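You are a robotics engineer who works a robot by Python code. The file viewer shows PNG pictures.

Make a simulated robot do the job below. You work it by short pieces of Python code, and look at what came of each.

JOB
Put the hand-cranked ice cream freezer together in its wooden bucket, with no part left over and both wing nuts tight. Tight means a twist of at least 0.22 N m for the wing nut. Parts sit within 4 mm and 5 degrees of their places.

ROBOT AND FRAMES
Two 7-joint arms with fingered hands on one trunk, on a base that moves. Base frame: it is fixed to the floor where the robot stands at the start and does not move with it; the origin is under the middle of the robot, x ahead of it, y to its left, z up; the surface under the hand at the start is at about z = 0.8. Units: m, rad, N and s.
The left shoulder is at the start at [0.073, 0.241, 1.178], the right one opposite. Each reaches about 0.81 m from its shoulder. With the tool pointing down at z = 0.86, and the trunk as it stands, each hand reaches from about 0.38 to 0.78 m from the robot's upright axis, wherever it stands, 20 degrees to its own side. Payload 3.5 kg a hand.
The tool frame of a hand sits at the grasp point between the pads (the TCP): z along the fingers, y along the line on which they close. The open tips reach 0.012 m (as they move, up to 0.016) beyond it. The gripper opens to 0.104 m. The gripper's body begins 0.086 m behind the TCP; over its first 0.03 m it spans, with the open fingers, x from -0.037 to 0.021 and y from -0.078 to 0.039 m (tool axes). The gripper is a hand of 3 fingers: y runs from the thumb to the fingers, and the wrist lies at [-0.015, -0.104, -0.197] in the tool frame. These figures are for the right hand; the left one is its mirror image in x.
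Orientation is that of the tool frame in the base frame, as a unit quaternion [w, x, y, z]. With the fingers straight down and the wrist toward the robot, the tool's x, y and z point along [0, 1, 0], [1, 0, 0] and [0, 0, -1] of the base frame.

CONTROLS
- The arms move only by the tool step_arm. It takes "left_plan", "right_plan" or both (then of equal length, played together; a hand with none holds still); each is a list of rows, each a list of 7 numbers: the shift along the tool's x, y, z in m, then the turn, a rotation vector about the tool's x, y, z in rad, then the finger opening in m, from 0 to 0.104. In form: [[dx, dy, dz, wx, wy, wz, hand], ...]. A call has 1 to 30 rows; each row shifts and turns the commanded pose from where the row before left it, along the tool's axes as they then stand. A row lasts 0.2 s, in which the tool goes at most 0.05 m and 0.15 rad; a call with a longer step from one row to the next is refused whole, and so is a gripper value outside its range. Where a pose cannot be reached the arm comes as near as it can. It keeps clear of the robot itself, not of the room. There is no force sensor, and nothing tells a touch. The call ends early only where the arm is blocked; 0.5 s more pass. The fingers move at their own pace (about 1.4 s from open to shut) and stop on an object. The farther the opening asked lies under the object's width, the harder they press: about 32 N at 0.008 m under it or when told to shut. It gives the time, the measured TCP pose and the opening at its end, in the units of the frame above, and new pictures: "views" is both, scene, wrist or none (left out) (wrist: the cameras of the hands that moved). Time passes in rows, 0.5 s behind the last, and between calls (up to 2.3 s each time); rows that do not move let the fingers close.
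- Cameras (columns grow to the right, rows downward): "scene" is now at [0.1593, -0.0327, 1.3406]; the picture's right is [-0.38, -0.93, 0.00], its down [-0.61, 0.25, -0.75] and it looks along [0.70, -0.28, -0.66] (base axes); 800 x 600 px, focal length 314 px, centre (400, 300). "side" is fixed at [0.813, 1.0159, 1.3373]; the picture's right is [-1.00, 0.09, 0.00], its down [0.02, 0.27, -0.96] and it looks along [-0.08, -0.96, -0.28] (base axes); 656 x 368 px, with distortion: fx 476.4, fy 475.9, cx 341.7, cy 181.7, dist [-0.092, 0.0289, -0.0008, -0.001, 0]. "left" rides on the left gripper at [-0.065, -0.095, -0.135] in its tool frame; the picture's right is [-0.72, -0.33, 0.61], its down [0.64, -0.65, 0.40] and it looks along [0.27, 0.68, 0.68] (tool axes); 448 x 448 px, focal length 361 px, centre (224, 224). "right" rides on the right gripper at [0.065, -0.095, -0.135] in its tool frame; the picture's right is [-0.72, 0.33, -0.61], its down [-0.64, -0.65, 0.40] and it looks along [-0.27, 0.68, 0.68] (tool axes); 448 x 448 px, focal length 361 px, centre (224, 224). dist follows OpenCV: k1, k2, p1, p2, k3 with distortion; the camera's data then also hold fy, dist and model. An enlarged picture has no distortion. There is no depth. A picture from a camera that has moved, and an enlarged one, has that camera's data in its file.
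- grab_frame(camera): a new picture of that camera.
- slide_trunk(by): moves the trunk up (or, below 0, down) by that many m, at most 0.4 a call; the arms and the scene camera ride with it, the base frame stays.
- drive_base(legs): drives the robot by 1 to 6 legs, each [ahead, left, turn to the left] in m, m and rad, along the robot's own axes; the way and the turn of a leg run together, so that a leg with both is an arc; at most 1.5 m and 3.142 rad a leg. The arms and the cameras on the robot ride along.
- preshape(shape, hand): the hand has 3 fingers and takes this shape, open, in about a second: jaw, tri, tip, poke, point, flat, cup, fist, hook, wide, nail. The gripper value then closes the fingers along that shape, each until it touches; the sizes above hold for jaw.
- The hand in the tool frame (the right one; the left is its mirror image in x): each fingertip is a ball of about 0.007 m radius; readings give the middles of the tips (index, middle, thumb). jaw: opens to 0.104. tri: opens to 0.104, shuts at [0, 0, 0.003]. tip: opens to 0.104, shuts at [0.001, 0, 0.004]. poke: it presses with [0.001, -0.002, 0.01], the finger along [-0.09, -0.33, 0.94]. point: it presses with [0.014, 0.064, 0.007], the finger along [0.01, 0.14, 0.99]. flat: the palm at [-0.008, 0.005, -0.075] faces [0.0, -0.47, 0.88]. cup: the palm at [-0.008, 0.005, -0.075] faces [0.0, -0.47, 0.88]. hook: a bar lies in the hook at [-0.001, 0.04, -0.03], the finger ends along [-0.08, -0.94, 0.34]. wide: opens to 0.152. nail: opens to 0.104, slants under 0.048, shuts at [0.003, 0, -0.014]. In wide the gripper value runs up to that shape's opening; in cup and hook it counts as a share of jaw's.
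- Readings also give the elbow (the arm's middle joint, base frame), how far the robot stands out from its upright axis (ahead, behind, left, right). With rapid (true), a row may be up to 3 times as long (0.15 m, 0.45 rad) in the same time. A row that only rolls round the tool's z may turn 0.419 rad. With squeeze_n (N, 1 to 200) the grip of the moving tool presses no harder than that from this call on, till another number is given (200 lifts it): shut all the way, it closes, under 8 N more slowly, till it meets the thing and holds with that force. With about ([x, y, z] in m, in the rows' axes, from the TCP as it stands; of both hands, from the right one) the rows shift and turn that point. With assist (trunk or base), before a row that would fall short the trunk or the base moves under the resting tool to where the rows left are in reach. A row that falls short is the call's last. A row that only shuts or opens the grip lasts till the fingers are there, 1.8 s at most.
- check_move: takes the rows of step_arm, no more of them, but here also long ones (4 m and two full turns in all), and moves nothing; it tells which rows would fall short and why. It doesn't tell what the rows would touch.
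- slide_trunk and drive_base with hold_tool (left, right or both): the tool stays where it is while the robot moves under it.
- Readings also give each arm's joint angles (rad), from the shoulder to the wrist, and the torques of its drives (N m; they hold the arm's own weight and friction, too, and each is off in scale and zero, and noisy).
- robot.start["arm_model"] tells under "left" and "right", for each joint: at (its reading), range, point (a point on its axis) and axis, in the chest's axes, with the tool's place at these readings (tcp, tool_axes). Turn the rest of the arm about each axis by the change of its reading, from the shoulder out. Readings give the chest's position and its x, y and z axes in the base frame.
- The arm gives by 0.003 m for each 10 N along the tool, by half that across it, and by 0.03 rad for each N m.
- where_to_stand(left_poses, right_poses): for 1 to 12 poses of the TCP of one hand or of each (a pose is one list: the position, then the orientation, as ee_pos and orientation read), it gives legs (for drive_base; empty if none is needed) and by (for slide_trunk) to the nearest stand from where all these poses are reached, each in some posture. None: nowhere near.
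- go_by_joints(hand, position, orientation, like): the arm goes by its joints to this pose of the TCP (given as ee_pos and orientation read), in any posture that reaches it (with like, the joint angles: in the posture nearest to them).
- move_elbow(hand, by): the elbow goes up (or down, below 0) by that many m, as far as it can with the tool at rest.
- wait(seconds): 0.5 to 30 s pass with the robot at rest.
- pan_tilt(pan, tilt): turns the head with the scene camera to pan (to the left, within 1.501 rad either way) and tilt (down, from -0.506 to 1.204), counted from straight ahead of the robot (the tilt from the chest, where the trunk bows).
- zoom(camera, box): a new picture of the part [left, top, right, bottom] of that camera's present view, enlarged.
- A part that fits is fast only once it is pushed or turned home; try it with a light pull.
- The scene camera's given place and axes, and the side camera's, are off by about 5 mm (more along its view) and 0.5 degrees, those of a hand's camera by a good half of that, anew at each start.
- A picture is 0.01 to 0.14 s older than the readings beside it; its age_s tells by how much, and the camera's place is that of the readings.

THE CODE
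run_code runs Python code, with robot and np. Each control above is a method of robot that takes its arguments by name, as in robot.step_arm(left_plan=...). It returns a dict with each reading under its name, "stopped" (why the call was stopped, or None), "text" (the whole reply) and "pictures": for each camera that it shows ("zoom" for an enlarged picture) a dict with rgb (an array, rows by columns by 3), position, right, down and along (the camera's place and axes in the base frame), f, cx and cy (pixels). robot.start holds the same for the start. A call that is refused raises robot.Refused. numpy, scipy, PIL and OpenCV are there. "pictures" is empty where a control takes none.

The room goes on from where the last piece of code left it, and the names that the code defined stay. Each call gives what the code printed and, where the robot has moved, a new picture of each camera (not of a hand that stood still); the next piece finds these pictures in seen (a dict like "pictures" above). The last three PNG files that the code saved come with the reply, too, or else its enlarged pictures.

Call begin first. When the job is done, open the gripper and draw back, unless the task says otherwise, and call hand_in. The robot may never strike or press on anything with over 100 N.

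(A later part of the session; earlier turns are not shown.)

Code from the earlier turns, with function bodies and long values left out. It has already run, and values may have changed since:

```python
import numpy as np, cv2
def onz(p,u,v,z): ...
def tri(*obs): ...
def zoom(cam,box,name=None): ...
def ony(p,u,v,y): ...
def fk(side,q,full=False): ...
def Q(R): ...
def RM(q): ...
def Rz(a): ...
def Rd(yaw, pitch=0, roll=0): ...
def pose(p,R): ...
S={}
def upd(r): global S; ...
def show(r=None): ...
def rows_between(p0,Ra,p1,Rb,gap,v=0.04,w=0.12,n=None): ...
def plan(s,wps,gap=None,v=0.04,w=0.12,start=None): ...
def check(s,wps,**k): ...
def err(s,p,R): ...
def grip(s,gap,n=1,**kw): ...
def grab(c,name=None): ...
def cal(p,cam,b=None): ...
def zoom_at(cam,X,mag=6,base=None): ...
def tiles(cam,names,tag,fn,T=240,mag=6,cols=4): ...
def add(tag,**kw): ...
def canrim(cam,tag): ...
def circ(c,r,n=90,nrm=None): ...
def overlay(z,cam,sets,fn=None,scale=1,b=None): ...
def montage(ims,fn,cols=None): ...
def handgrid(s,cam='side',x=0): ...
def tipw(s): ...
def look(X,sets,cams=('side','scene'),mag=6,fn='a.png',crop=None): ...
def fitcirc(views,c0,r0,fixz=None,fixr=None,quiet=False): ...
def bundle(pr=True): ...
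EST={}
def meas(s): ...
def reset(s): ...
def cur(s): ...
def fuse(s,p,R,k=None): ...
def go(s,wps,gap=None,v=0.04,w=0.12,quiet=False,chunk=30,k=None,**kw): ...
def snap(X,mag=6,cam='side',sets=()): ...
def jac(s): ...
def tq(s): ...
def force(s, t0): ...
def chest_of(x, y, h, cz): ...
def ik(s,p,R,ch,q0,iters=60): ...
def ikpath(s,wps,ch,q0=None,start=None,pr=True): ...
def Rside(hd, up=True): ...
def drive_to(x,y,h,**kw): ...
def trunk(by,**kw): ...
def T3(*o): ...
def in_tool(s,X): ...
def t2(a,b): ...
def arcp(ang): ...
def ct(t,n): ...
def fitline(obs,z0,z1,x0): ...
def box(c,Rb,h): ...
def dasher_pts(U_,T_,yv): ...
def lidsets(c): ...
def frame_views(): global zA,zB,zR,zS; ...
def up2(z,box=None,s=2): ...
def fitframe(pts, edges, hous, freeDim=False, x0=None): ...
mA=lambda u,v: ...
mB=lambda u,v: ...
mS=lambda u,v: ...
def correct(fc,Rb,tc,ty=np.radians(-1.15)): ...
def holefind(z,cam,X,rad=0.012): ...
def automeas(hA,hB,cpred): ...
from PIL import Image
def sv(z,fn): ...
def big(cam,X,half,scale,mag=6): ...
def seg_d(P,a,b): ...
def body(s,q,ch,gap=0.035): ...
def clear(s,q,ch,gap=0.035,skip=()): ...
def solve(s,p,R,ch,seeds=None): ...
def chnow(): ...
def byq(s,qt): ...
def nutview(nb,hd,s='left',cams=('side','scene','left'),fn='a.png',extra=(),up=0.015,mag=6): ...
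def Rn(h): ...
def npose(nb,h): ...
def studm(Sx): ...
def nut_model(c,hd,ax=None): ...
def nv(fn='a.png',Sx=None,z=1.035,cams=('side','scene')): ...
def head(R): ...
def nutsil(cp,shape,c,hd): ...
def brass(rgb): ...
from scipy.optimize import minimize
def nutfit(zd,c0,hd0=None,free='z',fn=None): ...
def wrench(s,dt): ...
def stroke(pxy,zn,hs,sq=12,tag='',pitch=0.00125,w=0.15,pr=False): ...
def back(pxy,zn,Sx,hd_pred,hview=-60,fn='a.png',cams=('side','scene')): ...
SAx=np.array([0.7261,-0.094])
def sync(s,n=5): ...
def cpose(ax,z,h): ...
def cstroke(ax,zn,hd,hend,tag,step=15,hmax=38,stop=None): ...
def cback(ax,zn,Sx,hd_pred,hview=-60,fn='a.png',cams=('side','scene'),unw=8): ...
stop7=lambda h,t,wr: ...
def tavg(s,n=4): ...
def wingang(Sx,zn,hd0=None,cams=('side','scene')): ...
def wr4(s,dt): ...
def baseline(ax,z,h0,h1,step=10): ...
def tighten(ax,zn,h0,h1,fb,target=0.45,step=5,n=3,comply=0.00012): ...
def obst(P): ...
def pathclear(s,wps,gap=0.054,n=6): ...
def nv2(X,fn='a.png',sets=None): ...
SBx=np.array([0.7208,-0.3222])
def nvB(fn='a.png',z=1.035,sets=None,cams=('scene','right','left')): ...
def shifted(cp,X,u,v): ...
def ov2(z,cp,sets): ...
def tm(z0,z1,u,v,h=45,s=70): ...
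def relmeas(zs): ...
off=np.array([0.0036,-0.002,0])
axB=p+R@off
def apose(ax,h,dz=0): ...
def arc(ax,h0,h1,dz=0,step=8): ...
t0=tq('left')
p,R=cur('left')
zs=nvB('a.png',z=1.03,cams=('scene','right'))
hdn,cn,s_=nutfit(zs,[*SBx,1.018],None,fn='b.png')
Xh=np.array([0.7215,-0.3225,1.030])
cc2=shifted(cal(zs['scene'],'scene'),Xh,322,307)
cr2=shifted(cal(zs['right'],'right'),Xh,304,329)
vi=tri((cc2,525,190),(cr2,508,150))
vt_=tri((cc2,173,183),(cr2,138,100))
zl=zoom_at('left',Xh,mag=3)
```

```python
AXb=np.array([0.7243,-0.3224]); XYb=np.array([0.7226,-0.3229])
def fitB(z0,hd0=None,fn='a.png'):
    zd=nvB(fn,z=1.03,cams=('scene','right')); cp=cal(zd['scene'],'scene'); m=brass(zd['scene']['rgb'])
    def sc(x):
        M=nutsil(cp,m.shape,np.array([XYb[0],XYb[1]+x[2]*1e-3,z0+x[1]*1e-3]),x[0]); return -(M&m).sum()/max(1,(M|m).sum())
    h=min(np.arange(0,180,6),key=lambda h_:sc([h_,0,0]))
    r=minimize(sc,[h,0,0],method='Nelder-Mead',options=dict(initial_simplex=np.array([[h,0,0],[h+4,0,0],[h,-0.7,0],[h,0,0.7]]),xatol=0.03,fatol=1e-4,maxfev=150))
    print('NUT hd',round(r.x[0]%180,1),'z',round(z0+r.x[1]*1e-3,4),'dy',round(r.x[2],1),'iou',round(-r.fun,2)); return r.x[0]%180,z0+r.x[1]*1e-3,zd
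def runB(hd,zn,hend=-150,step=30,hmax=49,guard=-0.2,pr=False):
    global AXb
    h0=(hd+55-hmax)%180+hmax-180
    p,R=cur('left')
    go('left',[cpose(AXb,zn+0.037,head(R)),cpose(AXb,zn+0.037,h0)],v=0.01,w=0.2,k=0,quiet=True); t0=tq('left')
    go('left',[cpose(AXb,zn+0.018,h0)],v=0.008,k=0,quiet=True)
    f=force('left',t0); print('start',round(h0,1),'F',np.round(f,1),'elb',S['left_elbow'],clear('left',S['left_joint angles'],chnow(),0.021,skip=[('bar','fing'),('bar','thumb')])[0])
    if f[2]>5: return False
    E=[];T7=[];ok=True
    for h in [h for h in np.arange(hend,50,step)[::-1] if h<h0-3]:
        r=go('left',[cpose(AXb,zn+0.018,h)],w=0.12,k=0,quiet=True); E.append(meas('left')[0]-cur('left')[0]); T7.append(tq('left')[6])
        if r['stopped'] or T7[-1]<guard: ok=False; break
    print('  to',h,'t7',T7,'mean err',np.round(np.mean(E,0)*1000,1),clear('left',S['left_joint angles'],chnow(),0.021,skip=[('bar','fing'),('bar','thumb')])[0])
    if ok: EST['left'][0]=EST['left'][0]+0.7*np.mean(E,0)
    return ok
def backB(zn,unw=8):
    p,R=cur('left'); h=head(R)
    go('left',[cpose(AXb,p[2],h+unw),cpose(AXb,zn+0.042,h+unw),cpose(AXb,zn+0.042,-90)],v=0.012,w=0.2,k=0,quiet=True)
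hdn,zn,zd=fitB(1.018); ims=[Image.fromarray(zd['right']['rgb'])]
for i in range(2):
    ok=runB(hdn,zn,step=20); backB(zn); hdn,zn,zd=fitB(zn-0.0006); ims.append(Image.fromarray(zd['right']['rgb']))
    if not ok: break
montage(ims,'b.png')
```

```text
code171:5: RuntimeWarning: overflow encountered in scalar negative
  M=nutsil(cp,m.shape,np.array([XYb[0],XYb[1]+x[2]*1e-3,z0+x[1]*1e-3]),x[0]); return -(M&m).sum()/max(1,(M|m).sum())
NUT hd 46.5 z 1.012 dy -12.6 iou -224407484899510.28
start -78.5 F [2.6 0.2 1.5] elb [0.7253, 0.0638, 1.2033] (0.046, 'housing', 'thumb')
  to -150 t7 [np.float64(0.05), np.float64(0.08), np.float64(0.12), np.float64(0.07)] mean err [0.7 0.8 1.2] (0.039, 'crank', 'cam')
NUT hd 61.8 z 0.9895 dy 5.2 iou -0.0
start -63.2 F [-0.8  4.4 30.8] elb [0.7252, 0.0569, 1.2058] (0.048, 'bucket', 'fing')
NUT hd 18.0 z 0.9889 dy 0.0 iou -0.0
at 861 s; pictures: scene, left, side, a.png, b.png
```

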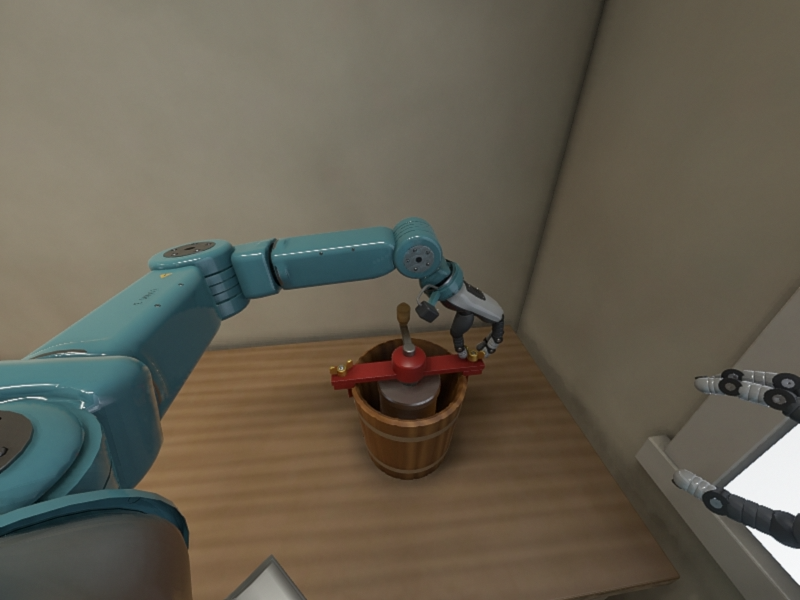

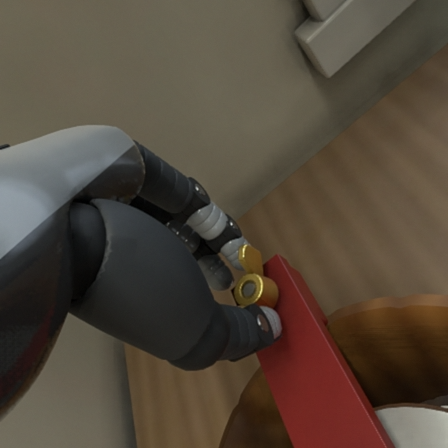

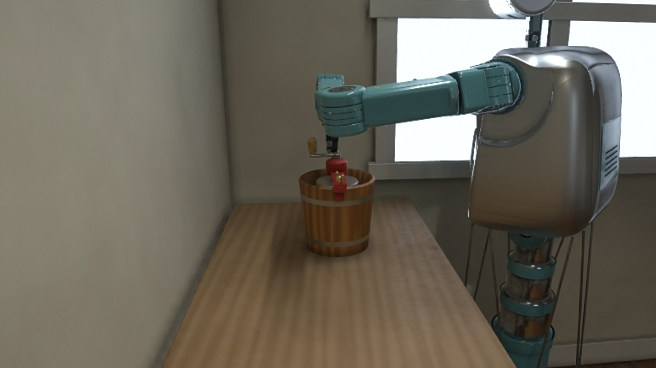

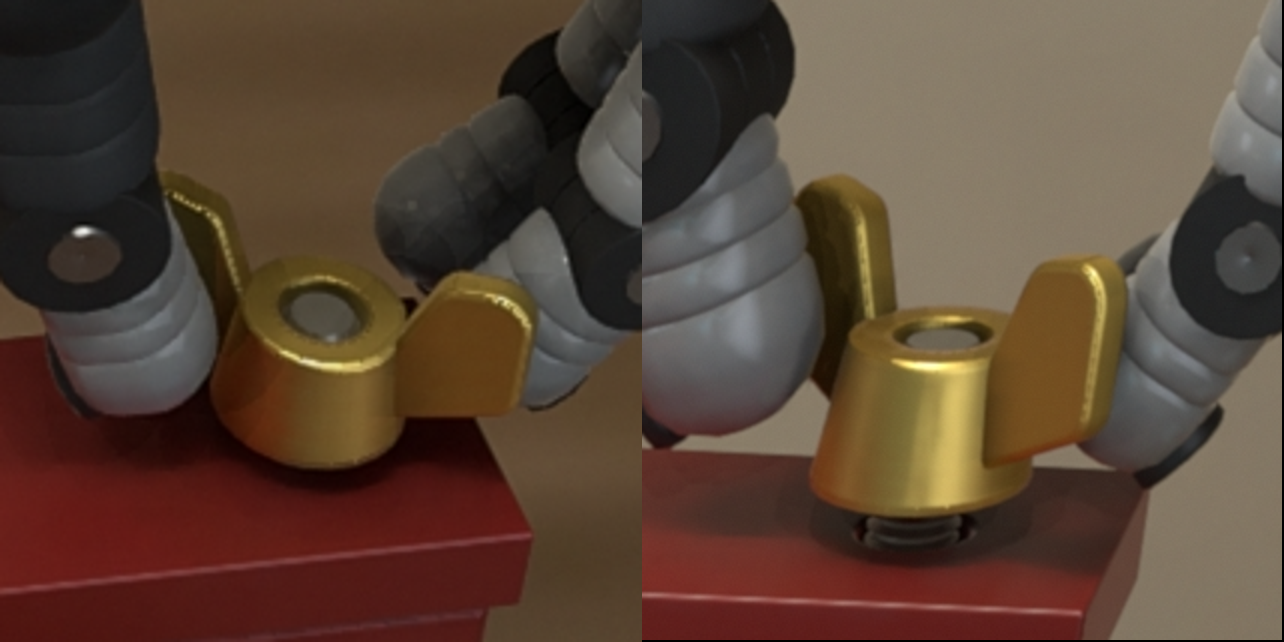

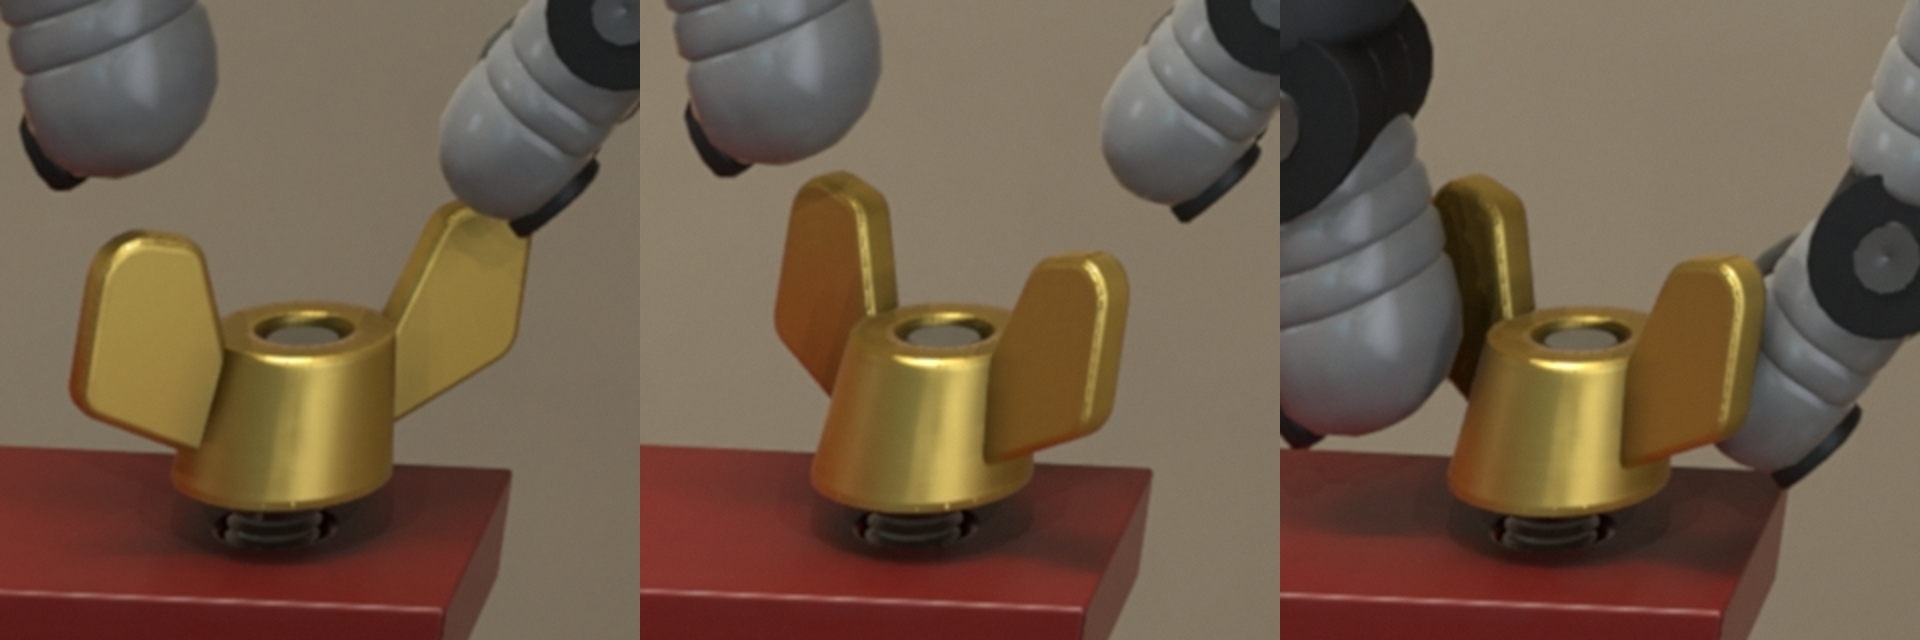

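```python
reset('left'); p,R=cur('left')
go('left',[(p+[0,0,0.027],R)],v=0.008,k=0); sync('left',5)
def fitB(z0,hd0=None,fn='a.png'):
    zd=nvB(fn,z=1.03,cams=('scene','right')); cp=cal(zd['scene'],'scene'); m=brass(zd['scene']['rgb'])
    def sc(x):
        M=nutsil(cp,m.shape,np.array([XYb[0],XYb[1]+x[2]*1e-3,z0+x[1]*1e-3]),x[0]); return -float((M&m).sum())/max(1.0,float((M|m).sum()))
    h=min(np.arange(0,180,6),key=lambda h_:sc([h_,0,0]))
    r=minimize(sc,[h,0,0],method='Nelder-Mead',options=dict(initial_simplex=np.array([[h,0,0],[h+4,0,0],[h,-0.7,0],[h,0,0.7]]),xatol=0.03,fatol=1e-4,maxfev=150))
    z=z0+r.x[1]*1e-3
    print('NUT hd',round(r.x[0]%180,1),'z',round(z,4),'dy',round(r.x[2],1),'iou',round(-r.fun,2))
    assert 1.012<z<1.0195 and -r.fun>0.4 and abs(r.x[2])<2.5,'bad fit'
    if hd0 is not None: assert abs((r.x[0]-hd0+90)%180-90)<15,'unexpected angle'
    return r.x[0]%180,z,zd
hdn,zn,zd=fitB(1.0178,50)
montage([overlay(zd['scene'],'scene',nut_model(np.array([*XYb,zn]),hdn)),Image.fromarray(zd['right']['rgb'])],'b.png')
za=nv('c.png'); print(nutfit(za,[*SAx,1.013],110))
```

```text
left at [ 0.725  -0.322   1.0598] meas-cmd mm [ 0.6 -1.2 -0.9] deg [0.1 0.  0.1] gap 0.0197 elb [0.7297, 0.0606, 1.2186] q [1.477, 0.955, -1.3, 1.791, 1.45, -1.065, 0.072]
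sync [ 0.7265 -0.3216  1.0598] sd [0.4 0.8 0.6]
NUT hd 50.0 z 1.0182 dy -0.2 iou 0.45
(np.float64(110.19138551364179), array([ 0.7264, -0.094 ,  1.013 ]), np.float64(0.4206277646362492))
at 865 s; pictures: scene, left, side, a.png, b.png, c.png
```

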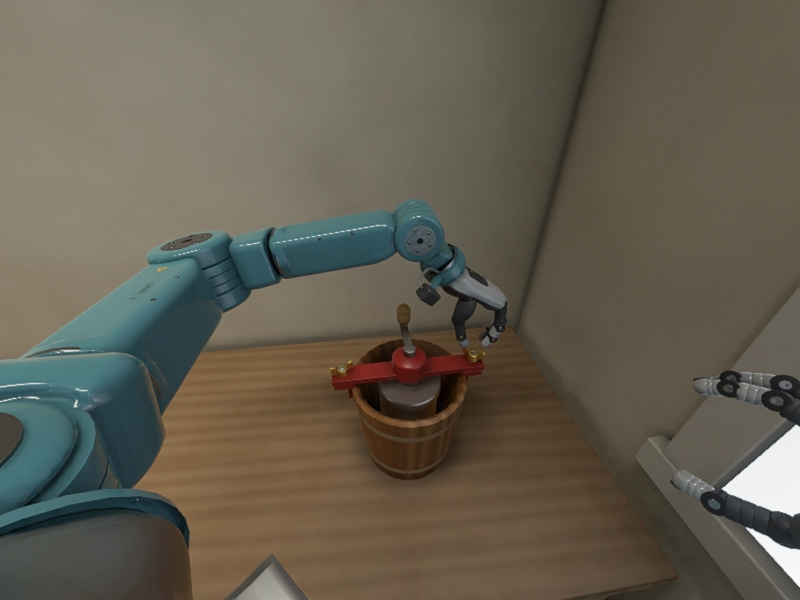

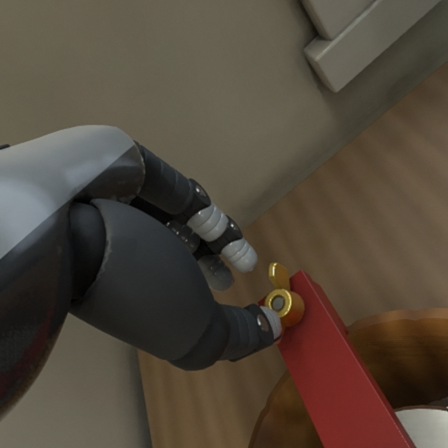

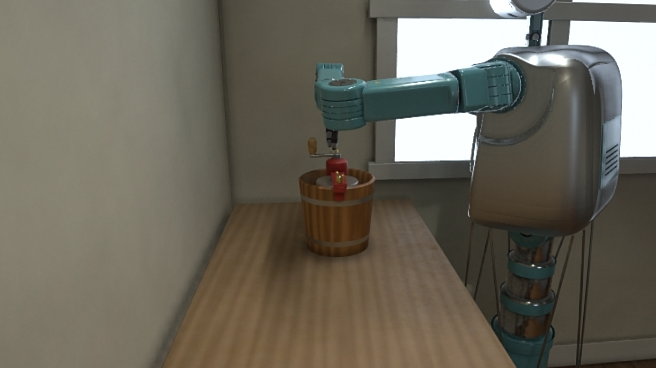

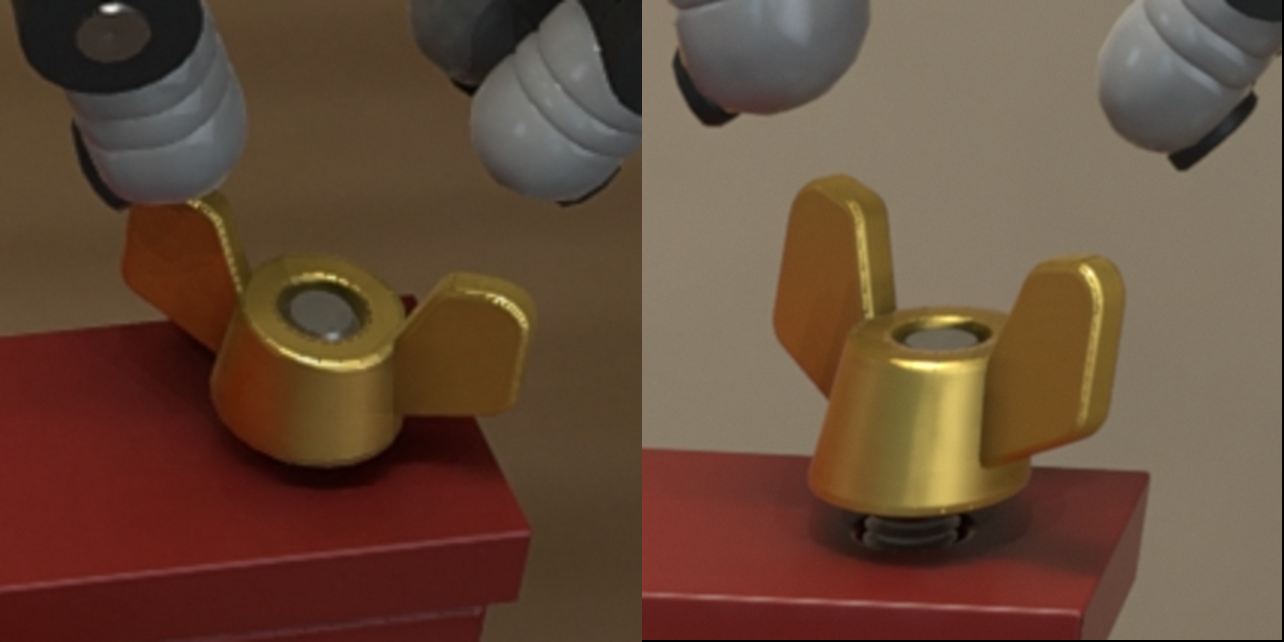

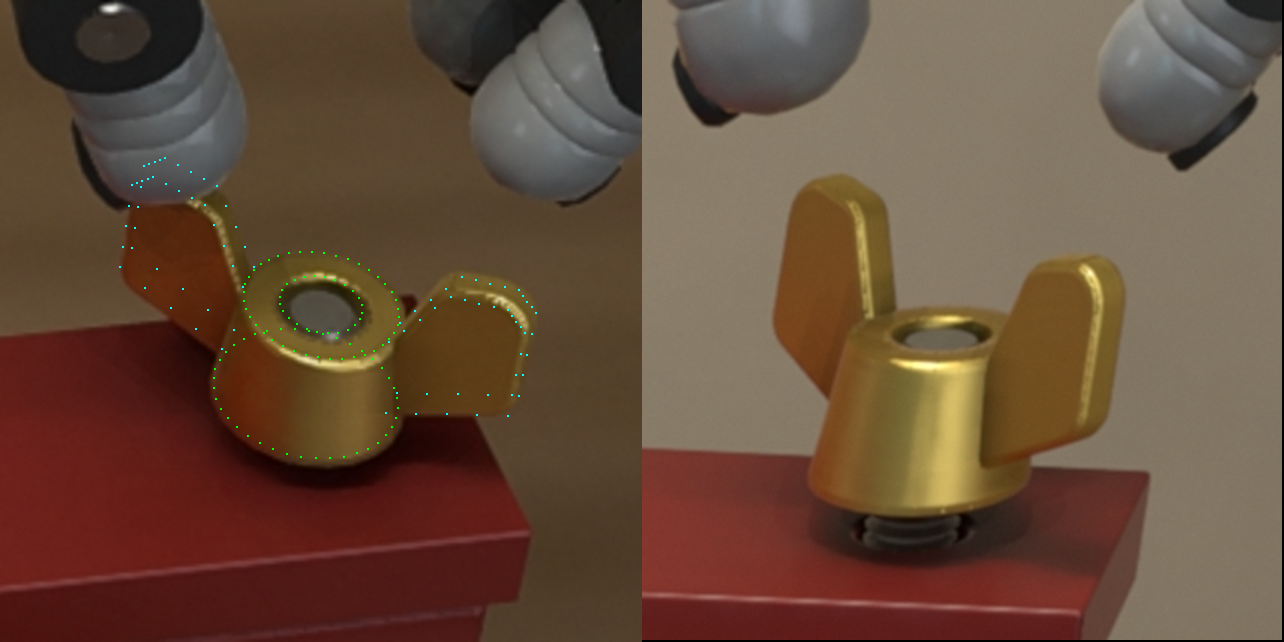

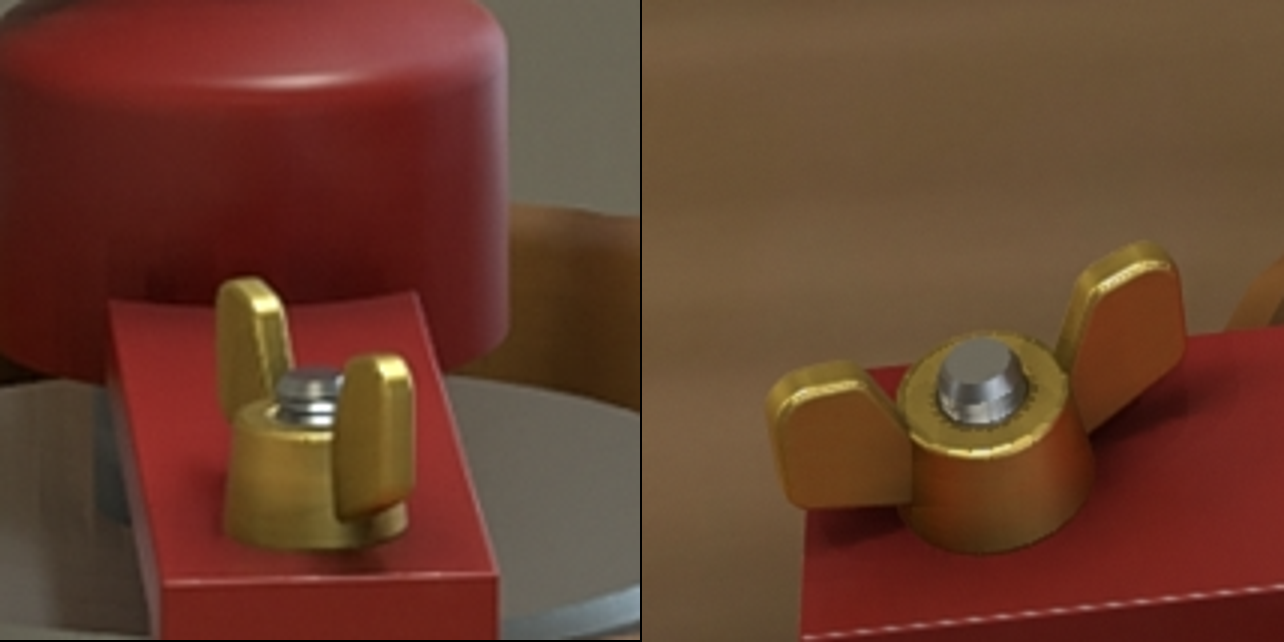

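```python
zn=1.0177; turned=0; ims=[]
for i in range(3):
    ok=runB(hdn,zn,step=20); backB(zn); hd2,zf,zd=fitB(zn,172)
    d=(hdn-hd2)%180; d=d+180 if d<30 else d
    turned+=d; zn-=d/360*0.00125; hdn=hd2; print('   turned',round(turned),'zn',round(zn,4))
    ims.append(Image.fromarray(zd['right']['rgb']))
    if not ok: break
montage(ims,'b.png')
```

```text
start -75.0 F [-0.1  1.2  1.3] elb [0.7273, 0.0614, 1.2116] (0.05, 'housing', 'thumb')
  to -150 t7 [np.float64(0.04), np.float64(-0.04), np.float64(-0.02), np.float64(0.02)] mean err [ 0.1 -0.6 -0.1] (0.042, 'crank', 'cam')
NUT hd 171.4 z 1.0178 dy -0.0 iou 0.56
   turned 59 zn 1.0175
start 46.4 F [ 0.1 -0.1 -0.3] elb [0.6841, -0.1149, 1.2857] (0.047, 'housing', 'fing')
  to -150 t7 [np.float64(0.01), np.float64(0.02), np.float64(-0.01), np.float64(0.06), np.float64(-0.04), np.float64(-0.01), np.float64(0.03), np.float64(0.05), np.float64(-0.03), np.float64(0.05)] mean err [-0.3  0.3 -0.9] (0.043, 'crank', 'cam')
NUT hd 171.6 z 1.0172 dy 0.1 iou 0.55
   turned 238 zn 1.0169
start 46.6 F [-0.2  0.5  1.3] elb [0.6725, -0.1213, 1.319] (0.045, 'housing', 'fing')
  to -150 t7 [np.float64(0.02), np.float64(0.02), np.float64(0.03), np.float64(-0.06), np.float64(0.07), np.float64(0.11), np.float64(0.05), np.float64(0.07), np.float64(0.06), np.float64(0.04)] mean err [-0.3  0.5 -0.8] (0.043, 'crank', 'cam')
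NUT hd 172.2 z 1.0165 dy -0.1 iou 0.52
   turned 418 zn 1.0162
at 909 s; pictures: scene, side, a.png, b.png
```

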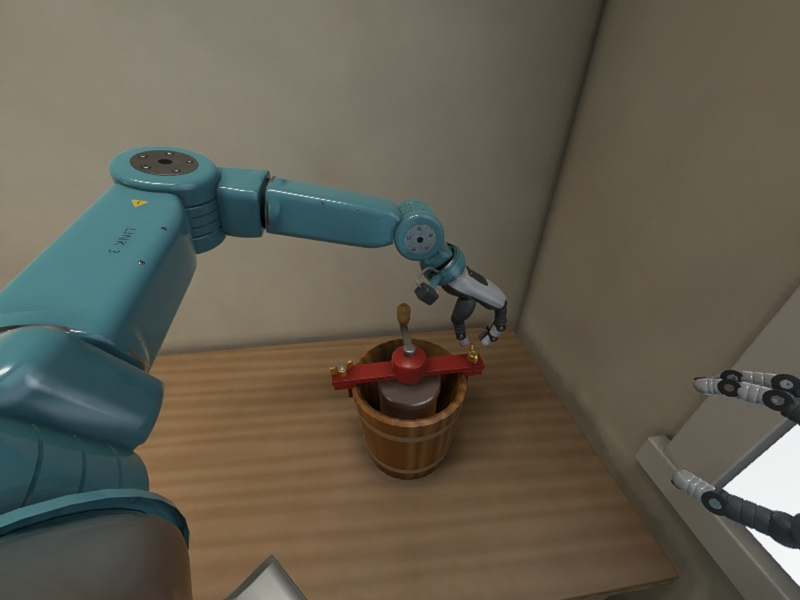

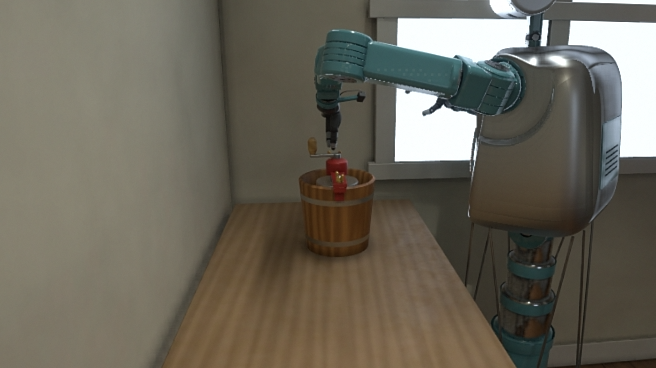

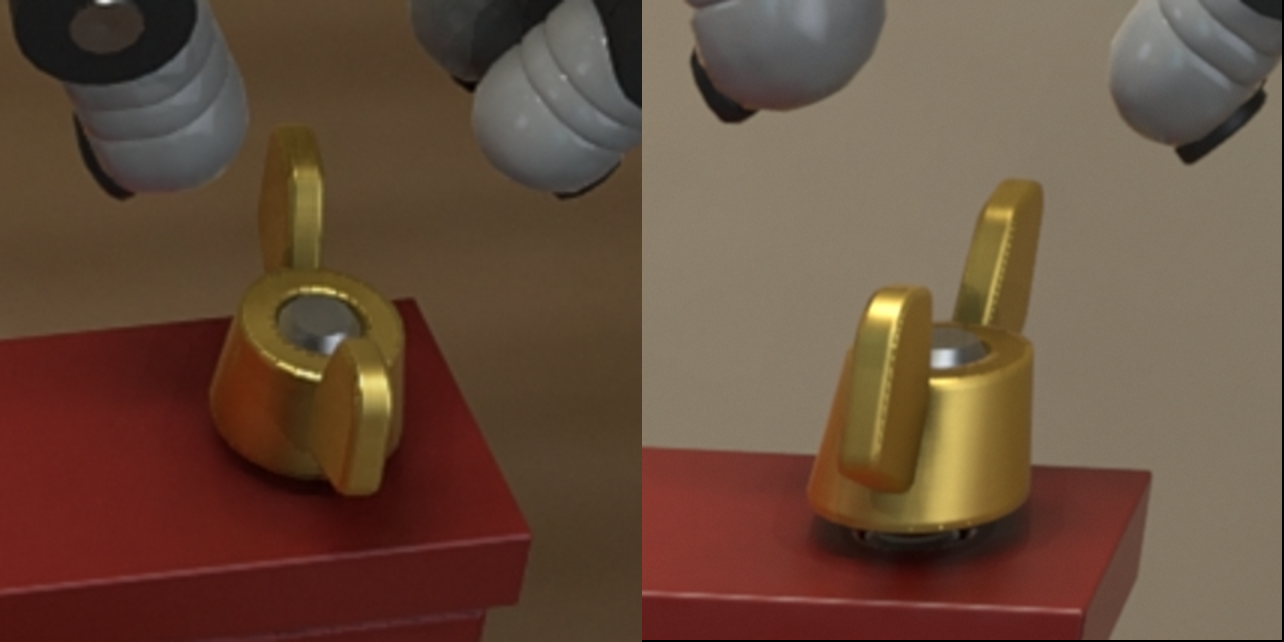

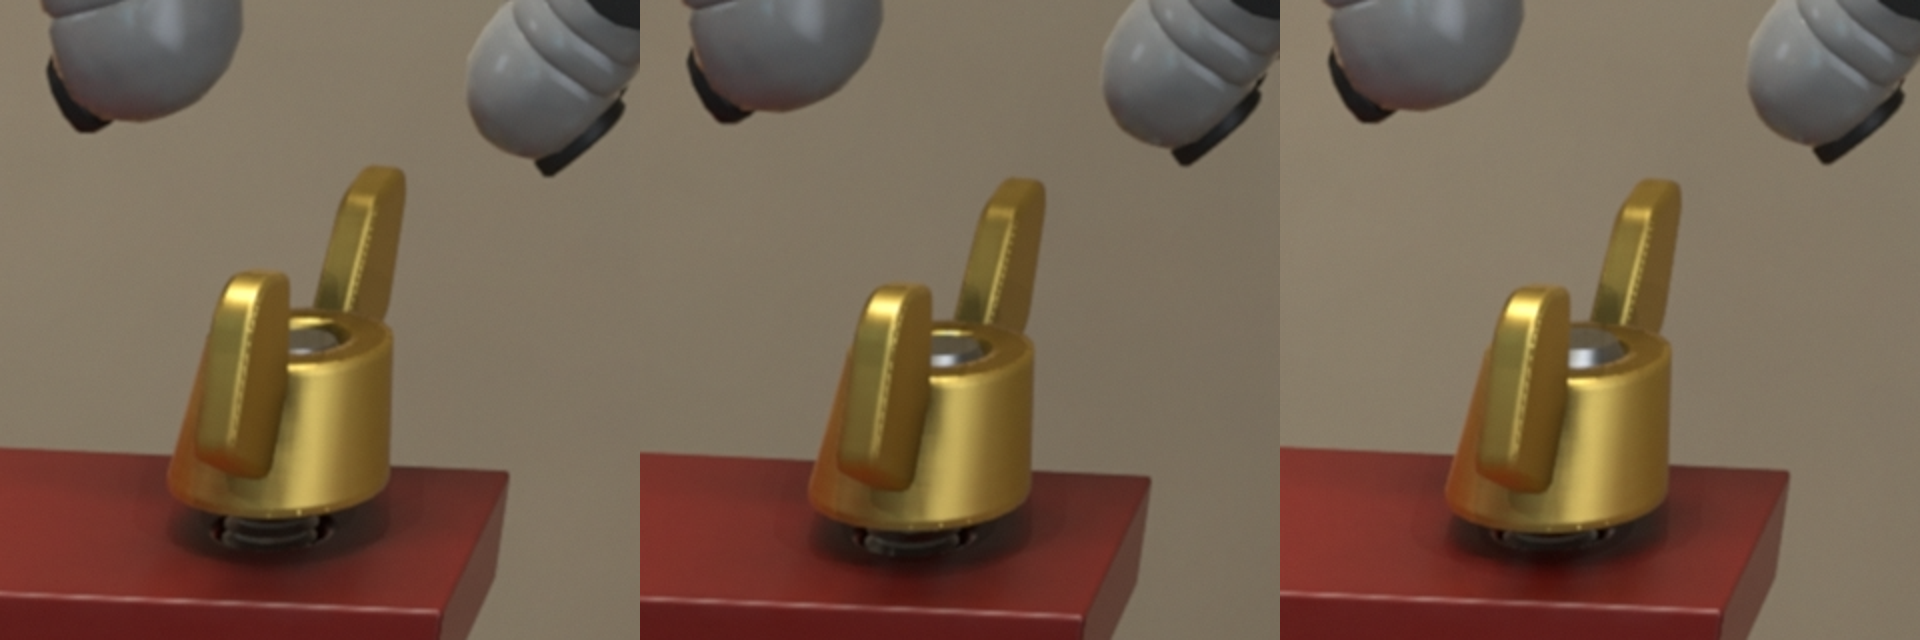

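```python
ims=[]
for i in range(4):
    if S['left_elbow'][2]>1.29:
        e0=cur('left'); upd(robot.move_elbow(hand='left',by=-0.05)); print('elbow',S['left_elbow'],np.round((meas('left')[0]-e0[0])*1000,1))
    ok=runB(hdn,zn,step=20); backB(zn); hd2,zf,zd=fitB(zn,172)
    d=(hdn-hd2)%180; d=d+180 if d<30 else d
    turned+=d; zn-=d/360*0.00125; hdn=hd2; print('   turned',round(turned),'zn',round(zn,4))
    ims.append(Image.fromarray(zd['right']['rgb']))
    if not ok: break
montage(ims,'b.png',cols=2)
```

```text
elbow [0.7283, 0.0643, 1.2686] [-0.   1.1  0.4]
start 47.2 F [-0.4 -0.2  0.9] elb [0.675, -0.1216, 1.3186] (0.044, 'housing', 'fing')
  to -150 t7 [np.float64(0.04), np.float64(0.0), np.float64(0.05), np.float64(-0.01), np.float64(-0.03), np.float64(0.11), np.float64(0.04), np.float64(-0.02), np.float64(0.07), np.float64(0.04)] mean err [-0.9  1.1  0.4] (0.043, 'crank', 'cam')
NUT hd 167.2 z 1.0155 dy -0.6 iou 0.5
   turned 603 zn 1.0156
elbow [0.7297, 0.0604, 1.2695] [-1.2  1.4 -0.9]
start 42.2 F [ 0.2 -0.5 -1. ] elb [0.6821, -0.1107, 1.3093] (0.047, 'housing', 'fing')
  to -150 t7 [np.float64(-0.04), np.float64(0.01), np.float64(-0.08), np.float64(0.03), np.float64(0.0), np.float64(0.01), np.float64(0.07), np.float64(0.02), np.float64(-0.02), np.float64(-0.03)] mean err [-0.7  0.8  0.8] (0.041, 'crank', 'cam')
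NUT hd 172.0 z 1.0153 dy 0.0 iou 0.5
   turned 778 zn 1.015
elbow [0.7294, 0.0629, 1.2637] [2.5 0.4 0.3]
start 47.0 F [-0.5 -0.   0.4] elb [0.6723, -0.1207, 1.3159] (0.042, 'housing', 'fing')
  to -150 t7 [np.float64(-0.05), np.float64(0.02), np.float64(-0.02), np.float64(0.05), np.float64(0.02), np.float64(0.1), np.float64(0.04), np.float64(0.09), np.float64(0.04), np.float64(0.09)] mean err [-1.2  0.5 -0.5] (0.041, 'crank', 'cam')
NUT hd 169.0 z 1.0145 dy 0.3 iou 0.48
   turned 961 zn 1.0144
elbow [0.727, 0.0622, 1.2681] [-1.5  1.3  0.3]
start 44.0 F [-0.3  0.1 -0.1] elb [0.6759, -0.1166, 1.3123] (0.047, 'housing', 'fing')
  to -150 t7 [np.float64(-0.03), np.float64(0.03), np.float64(-0.04), np.float64(0.06), np.float64(-0.02), np.float64(0.1), np.float64(0.09), np.float64(0.03), np.float64(0.07), np.float64(0.01)] mean err [-1.4  0.7  0.3] (0.04, 'crank', 'cam')
NUT hd 171.9 z 1.0139 dy -0.1 iou 0.47
   turned 1138 zn 1.0137
at 988 s; pictures: scene, side, a.png, b.png
```

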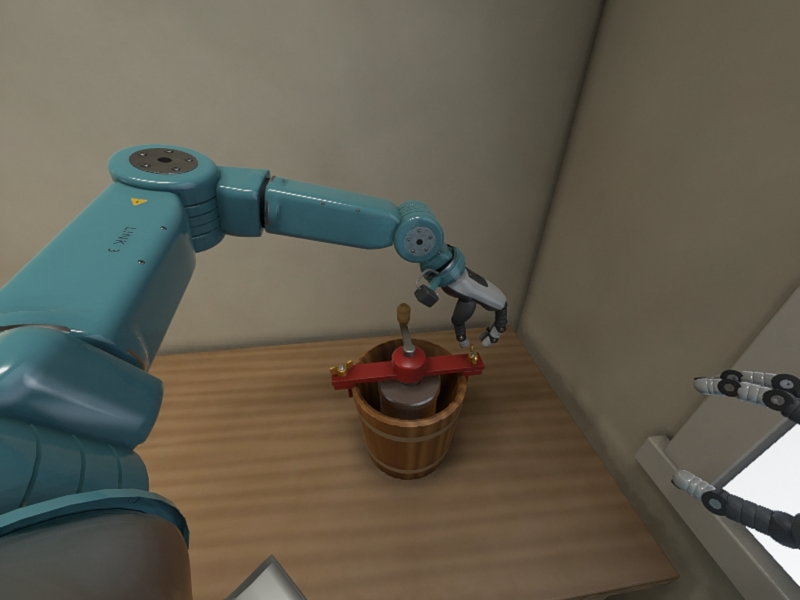

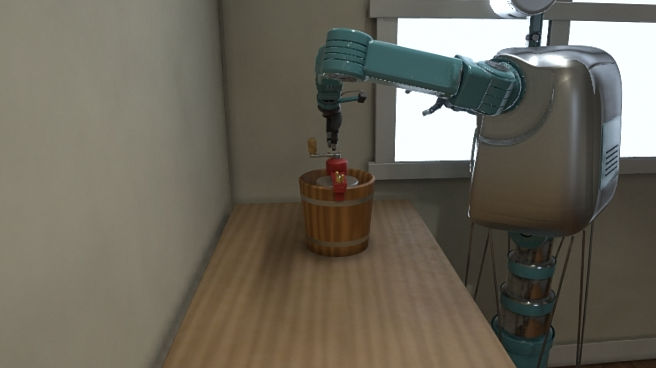

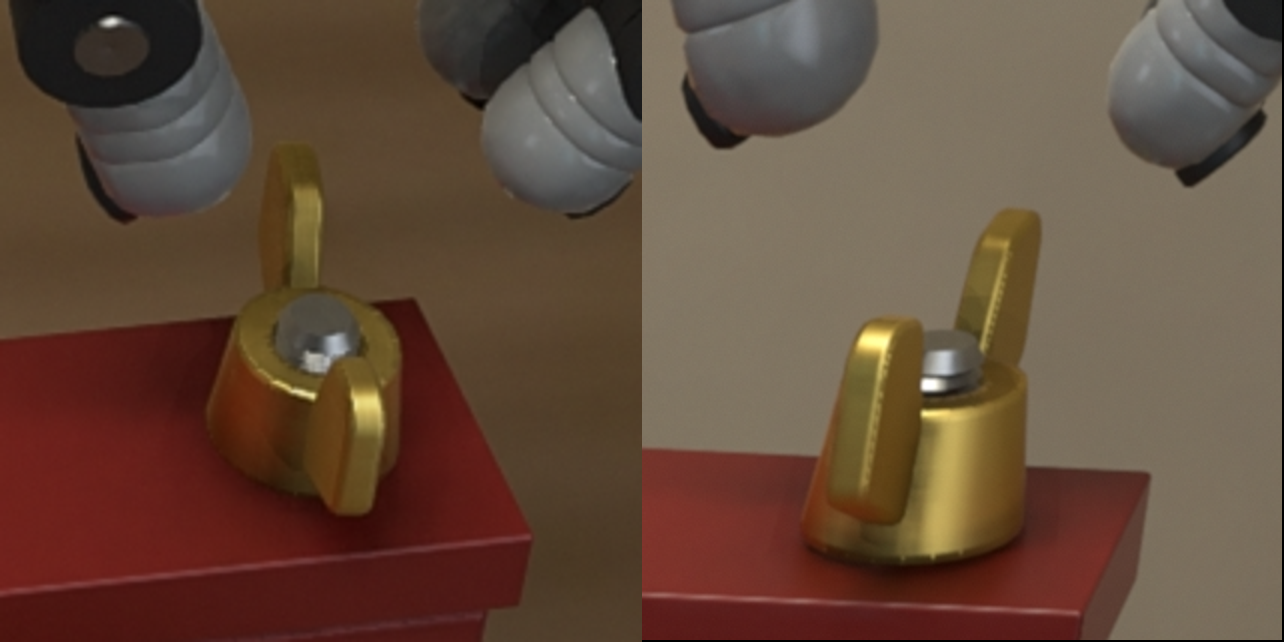

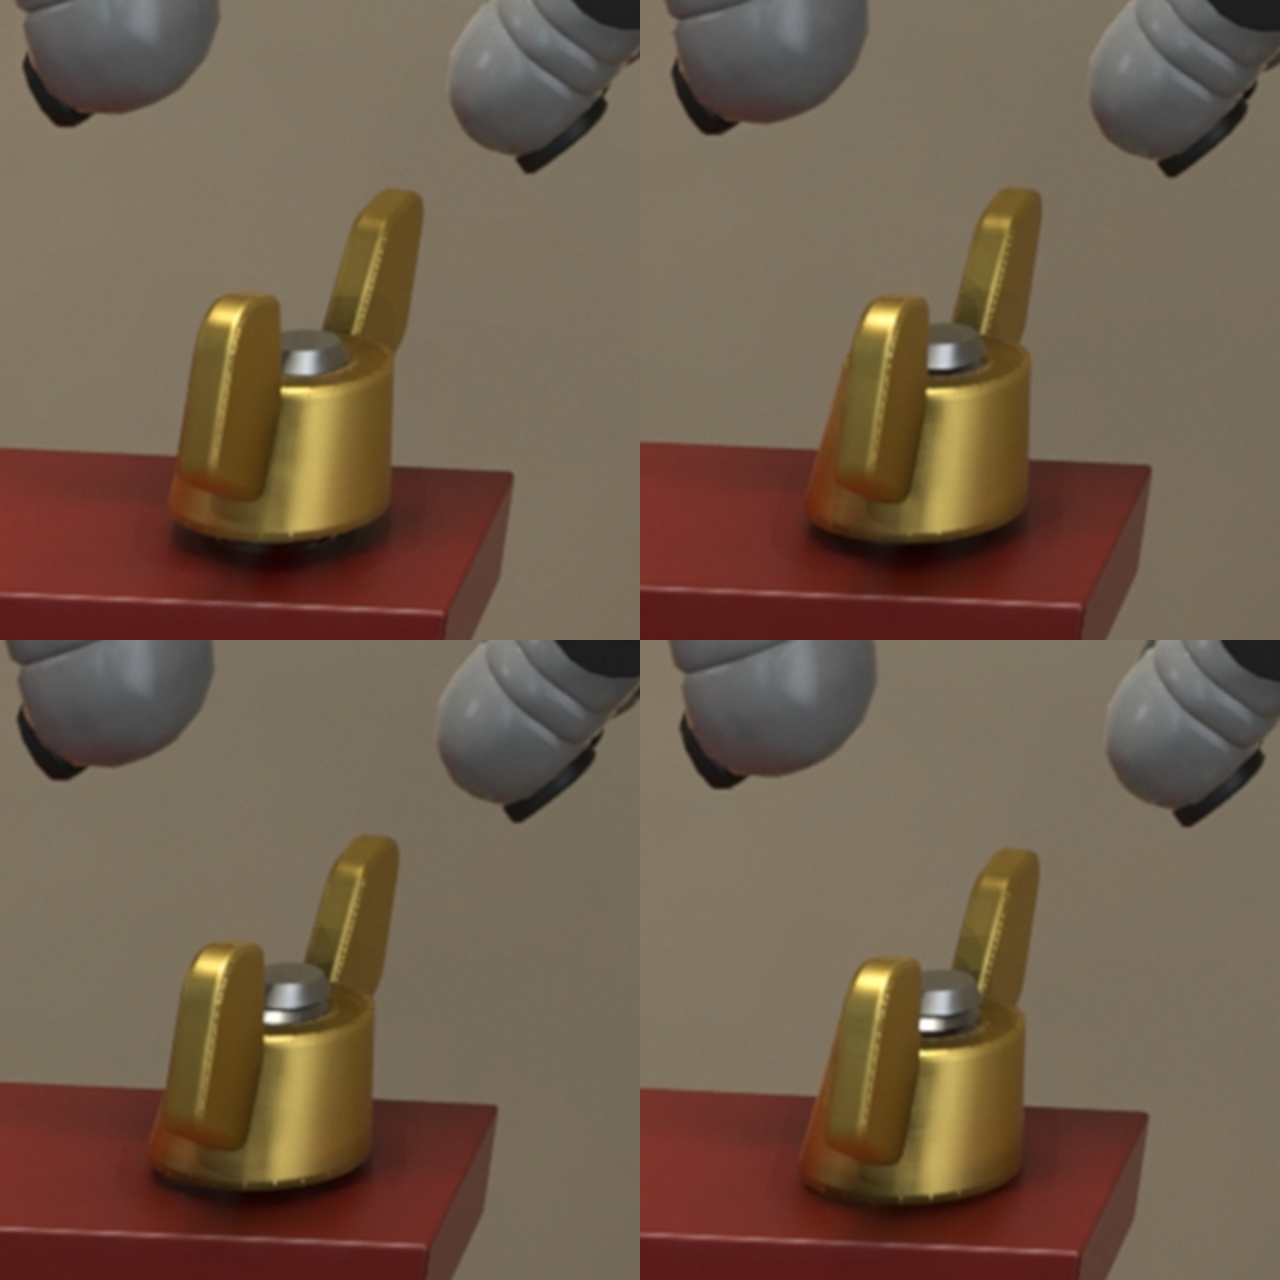

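```python
def baseline(ax,z,h0,h1,step=10,deg=4):
    go('left',[cpose(ax,z,h0)],v=0.01,w=0.2,k=0,quiet=True)
    H=[];T=[];Qs=[];E=[]
    for h in np.arange(h0-step,h1-1,-step):
        go('left',[cpose(ax,z,h)],w=0.08,k=0,quiet=True); m,_=tavg('left',2); H.append(h);T.append(m);Qs.append(S['left_joint angles']);E.append(meas('left')[0]-cur('left')[0])
    H=np.array(H);T=np.array(T); co=[np.polyfit(H,T[:,j],deg) for j in range(7)]
    f=lambda h: np.array([np.polyval(c,h) for c in co])
    print('resid',np.round(np.std(T-np.array([f(h) for h in H]),0),3),'err',np.round(np.mean(E,0)*1000,1)); EST['left'][0]=EST['left'][0]+np.mean(E,0); return f,H,np.array(Qs)
go('left',[cpose(AXb,zn+0.038,46)],v=0.01,w=0.2,k=0,quiet=True)
fb,Hb,Qb=baseline(AXb,zn+0.038,46,-154); print(np.round(Qb[[0,10,-1]],2))
ax,x=tighten(AXb,1.0133,46,-150,fb,step=7,n=2)
zd=nvB('a.png',z=1.03)
```

```text
resid [0.152 0.213 0.115 0.094 0.029 0.044 0.018] err [-0.1  0.9  0.1]
[[ 2.    0.36 -2.06  1.54  1.53 -1.75  2.5 ]
 [ 2.13  0.87 -2.17  1.94  1.24 -0.78  0.93]
 [ 1.76  0.65 -1.75  1.13  2.34 -1.41 -1.49]]
start F [-0.4  0.4 -0.7] [ 1.81  0.14 -2.12  0.71  2.15 -1.98 -3.02]
 h 39 F [ 0.9 -0.9 -1.8] Mz 0.0 dt7 -0.01 err [-1.4  0.4 -0.8] 68.9 gap 0.0213 
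 h 32 F [ 1.  -2.4 -1. ] Mz -0.07 dt7 0.05 err [-6.5  3.4 -1.3] 71.5 gap 0.0217 
 h 25 F [ 0.8 -3.  -1.9] Mz -0.04 dt7 0.05 err [-9.7  3.7 -1.4] 76.5 gap 0.0236 
 h 18 F [ 0.2 -2.5 -1.7] Mz -0.07 dt7 0.08 err [-13.6   8.   -2.6] 79.3 gap 0.021 
 h 11 F [ 1.4 -1.9 -2.3] Mz -0.09 dt7 0.06 err [-17.1  11.   -2.8] 83.2 gap 0.0233 
 h 4 F [ 2.  -3.4 -1.9] Mz -0.08 dt7 0.03 err [-17.2  12.7  -1.6] 88.5 gap 0.0221 
 h -3 F [ 1.5 -2.6 -3.5] Mz -0.01 dt7 0.01 err [-21.8  15.6  -2. ] 92.8 gap 0.0224 
 h -10 F [ 1.5 -1.8 -3.3] Mz 0.0 dt7 -0.02 err [-25.8  17.6  -4.2] 97.2 gap 0.0231 
 h -17 F [ 1.7 -1.5 -4. ] Mz -0.02 dt7 -0.01 err [-28.7  20.2  -3.4] 101.7 gap 0.0231 
 h -24 F [ 1.  -2.3 -3.7] Mz 0.02 dt7 -0.02 err [-31.3  23.8  -2.5] 106.8 gap 0.0231 
 h -31 F [ 0.9 -2.5 -3.9] Mz -0.01 dt7 0.01 err [-32.1  27.   -2.5] 112.7 gap 0.0231 
 h -38 F [ 0.5 -3.  -3.7] Mz 0.01 dt7 0.02 err [-30.6  29.8  -1.1] 118.5 gap 0.0231 
 h -45 F [ 0.2 -3.1 -4. ] Mz 0.03 dt7 0.01 err [-31.6  32.   -0.8] 124.7 gap 0.0231 
 h -52 F [ 0.6 -3.3 -4.4] Mz 0.03 dt7 0.01 err [-32.9  35.5   1.4] 130.8 gap 0.0231 
 h -59 F [ 0.2 -3.5 -4.7] Mz 0.07 dt7 0.0 err [-30.6  40.    1.8] 137.4 gap 0.0231 
 h -66 F [-0.6 -3.7 -4.1] Mz 0.08 dt7 0.01 err [-29.2  43.8   2.9] 143.8 gap 0.0231 
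 h -73 F [-0.9 -3.6 -3. ] Mz 0.13 dt7 -0.01 err [-28.4  48.    5.3] 149.7 gap 0.0231 
 h -80 F [-1.4 -3.8 -3.5] Mz 0.19 dt7 -0.04 err [-24.8  51.7   7.8] 156.2 gap 0.0231 
 h -87 F [-1.8 -3.9 -3.4] Mz 0.16 dt7 -0.0 err [-24.2  54.5   9.1] 163.2 gap 0.0231 
 h -94 F [-1.9 -3.7 -3.1] Mz 0.17 dt7 0.01 err [-25.   57.2  10.3] 169.7 gap 0.0231 
 h -101 F [-2.4 -3.7 -2.6] Mz 0.23 dt7 -0.02 err [-23.5  58.3  10.6] 176.3 gap 0.0231 
 h -108 F [-2.5 -3.4 -2.2] Mz 0.22 dt7 -0.01 err [-22.   59.6  11. ] 182.6 gap 0.0231 
 h -115 F [-2.9 -3.2 -2. ] Mz 0.22 dt7 0.0 err [-22.   62.4  10.9] 189.2 gap 0.0231 
 h -122 F [-3.2 -2.6 -1.4] Mz 0.25 dt7 -0.02 err [-21.   65.6  11.2] 195.8 gap 0.0231 
 h -129 F [-3.4 -2.5 -0.7] Mz 0.25 dt7 -0.01 err [-20.5  66.   13.1] 202.6 gap 0.0231 
 h -136 F [-3.4 -2.2 -0.1] Mz 0.24 dt7 -0.01 err [-20.4  68.5  12.6] 209.2 gap 0.0231 
 h -143 F [-3.4 -1.9  0.3] Mz 0.24 dt7 -0.03 err [-17.7  71.1  14.7] 215.7 gap 0.0231 
 h -150 F [-3.5 -1.3  1. ] Mz 0.27 dt7 -0.05 err [-17.6  72.3  14.1] 222.1 gap 0.0231
at 1066 s; pictures: scene, left, side, a.png
```

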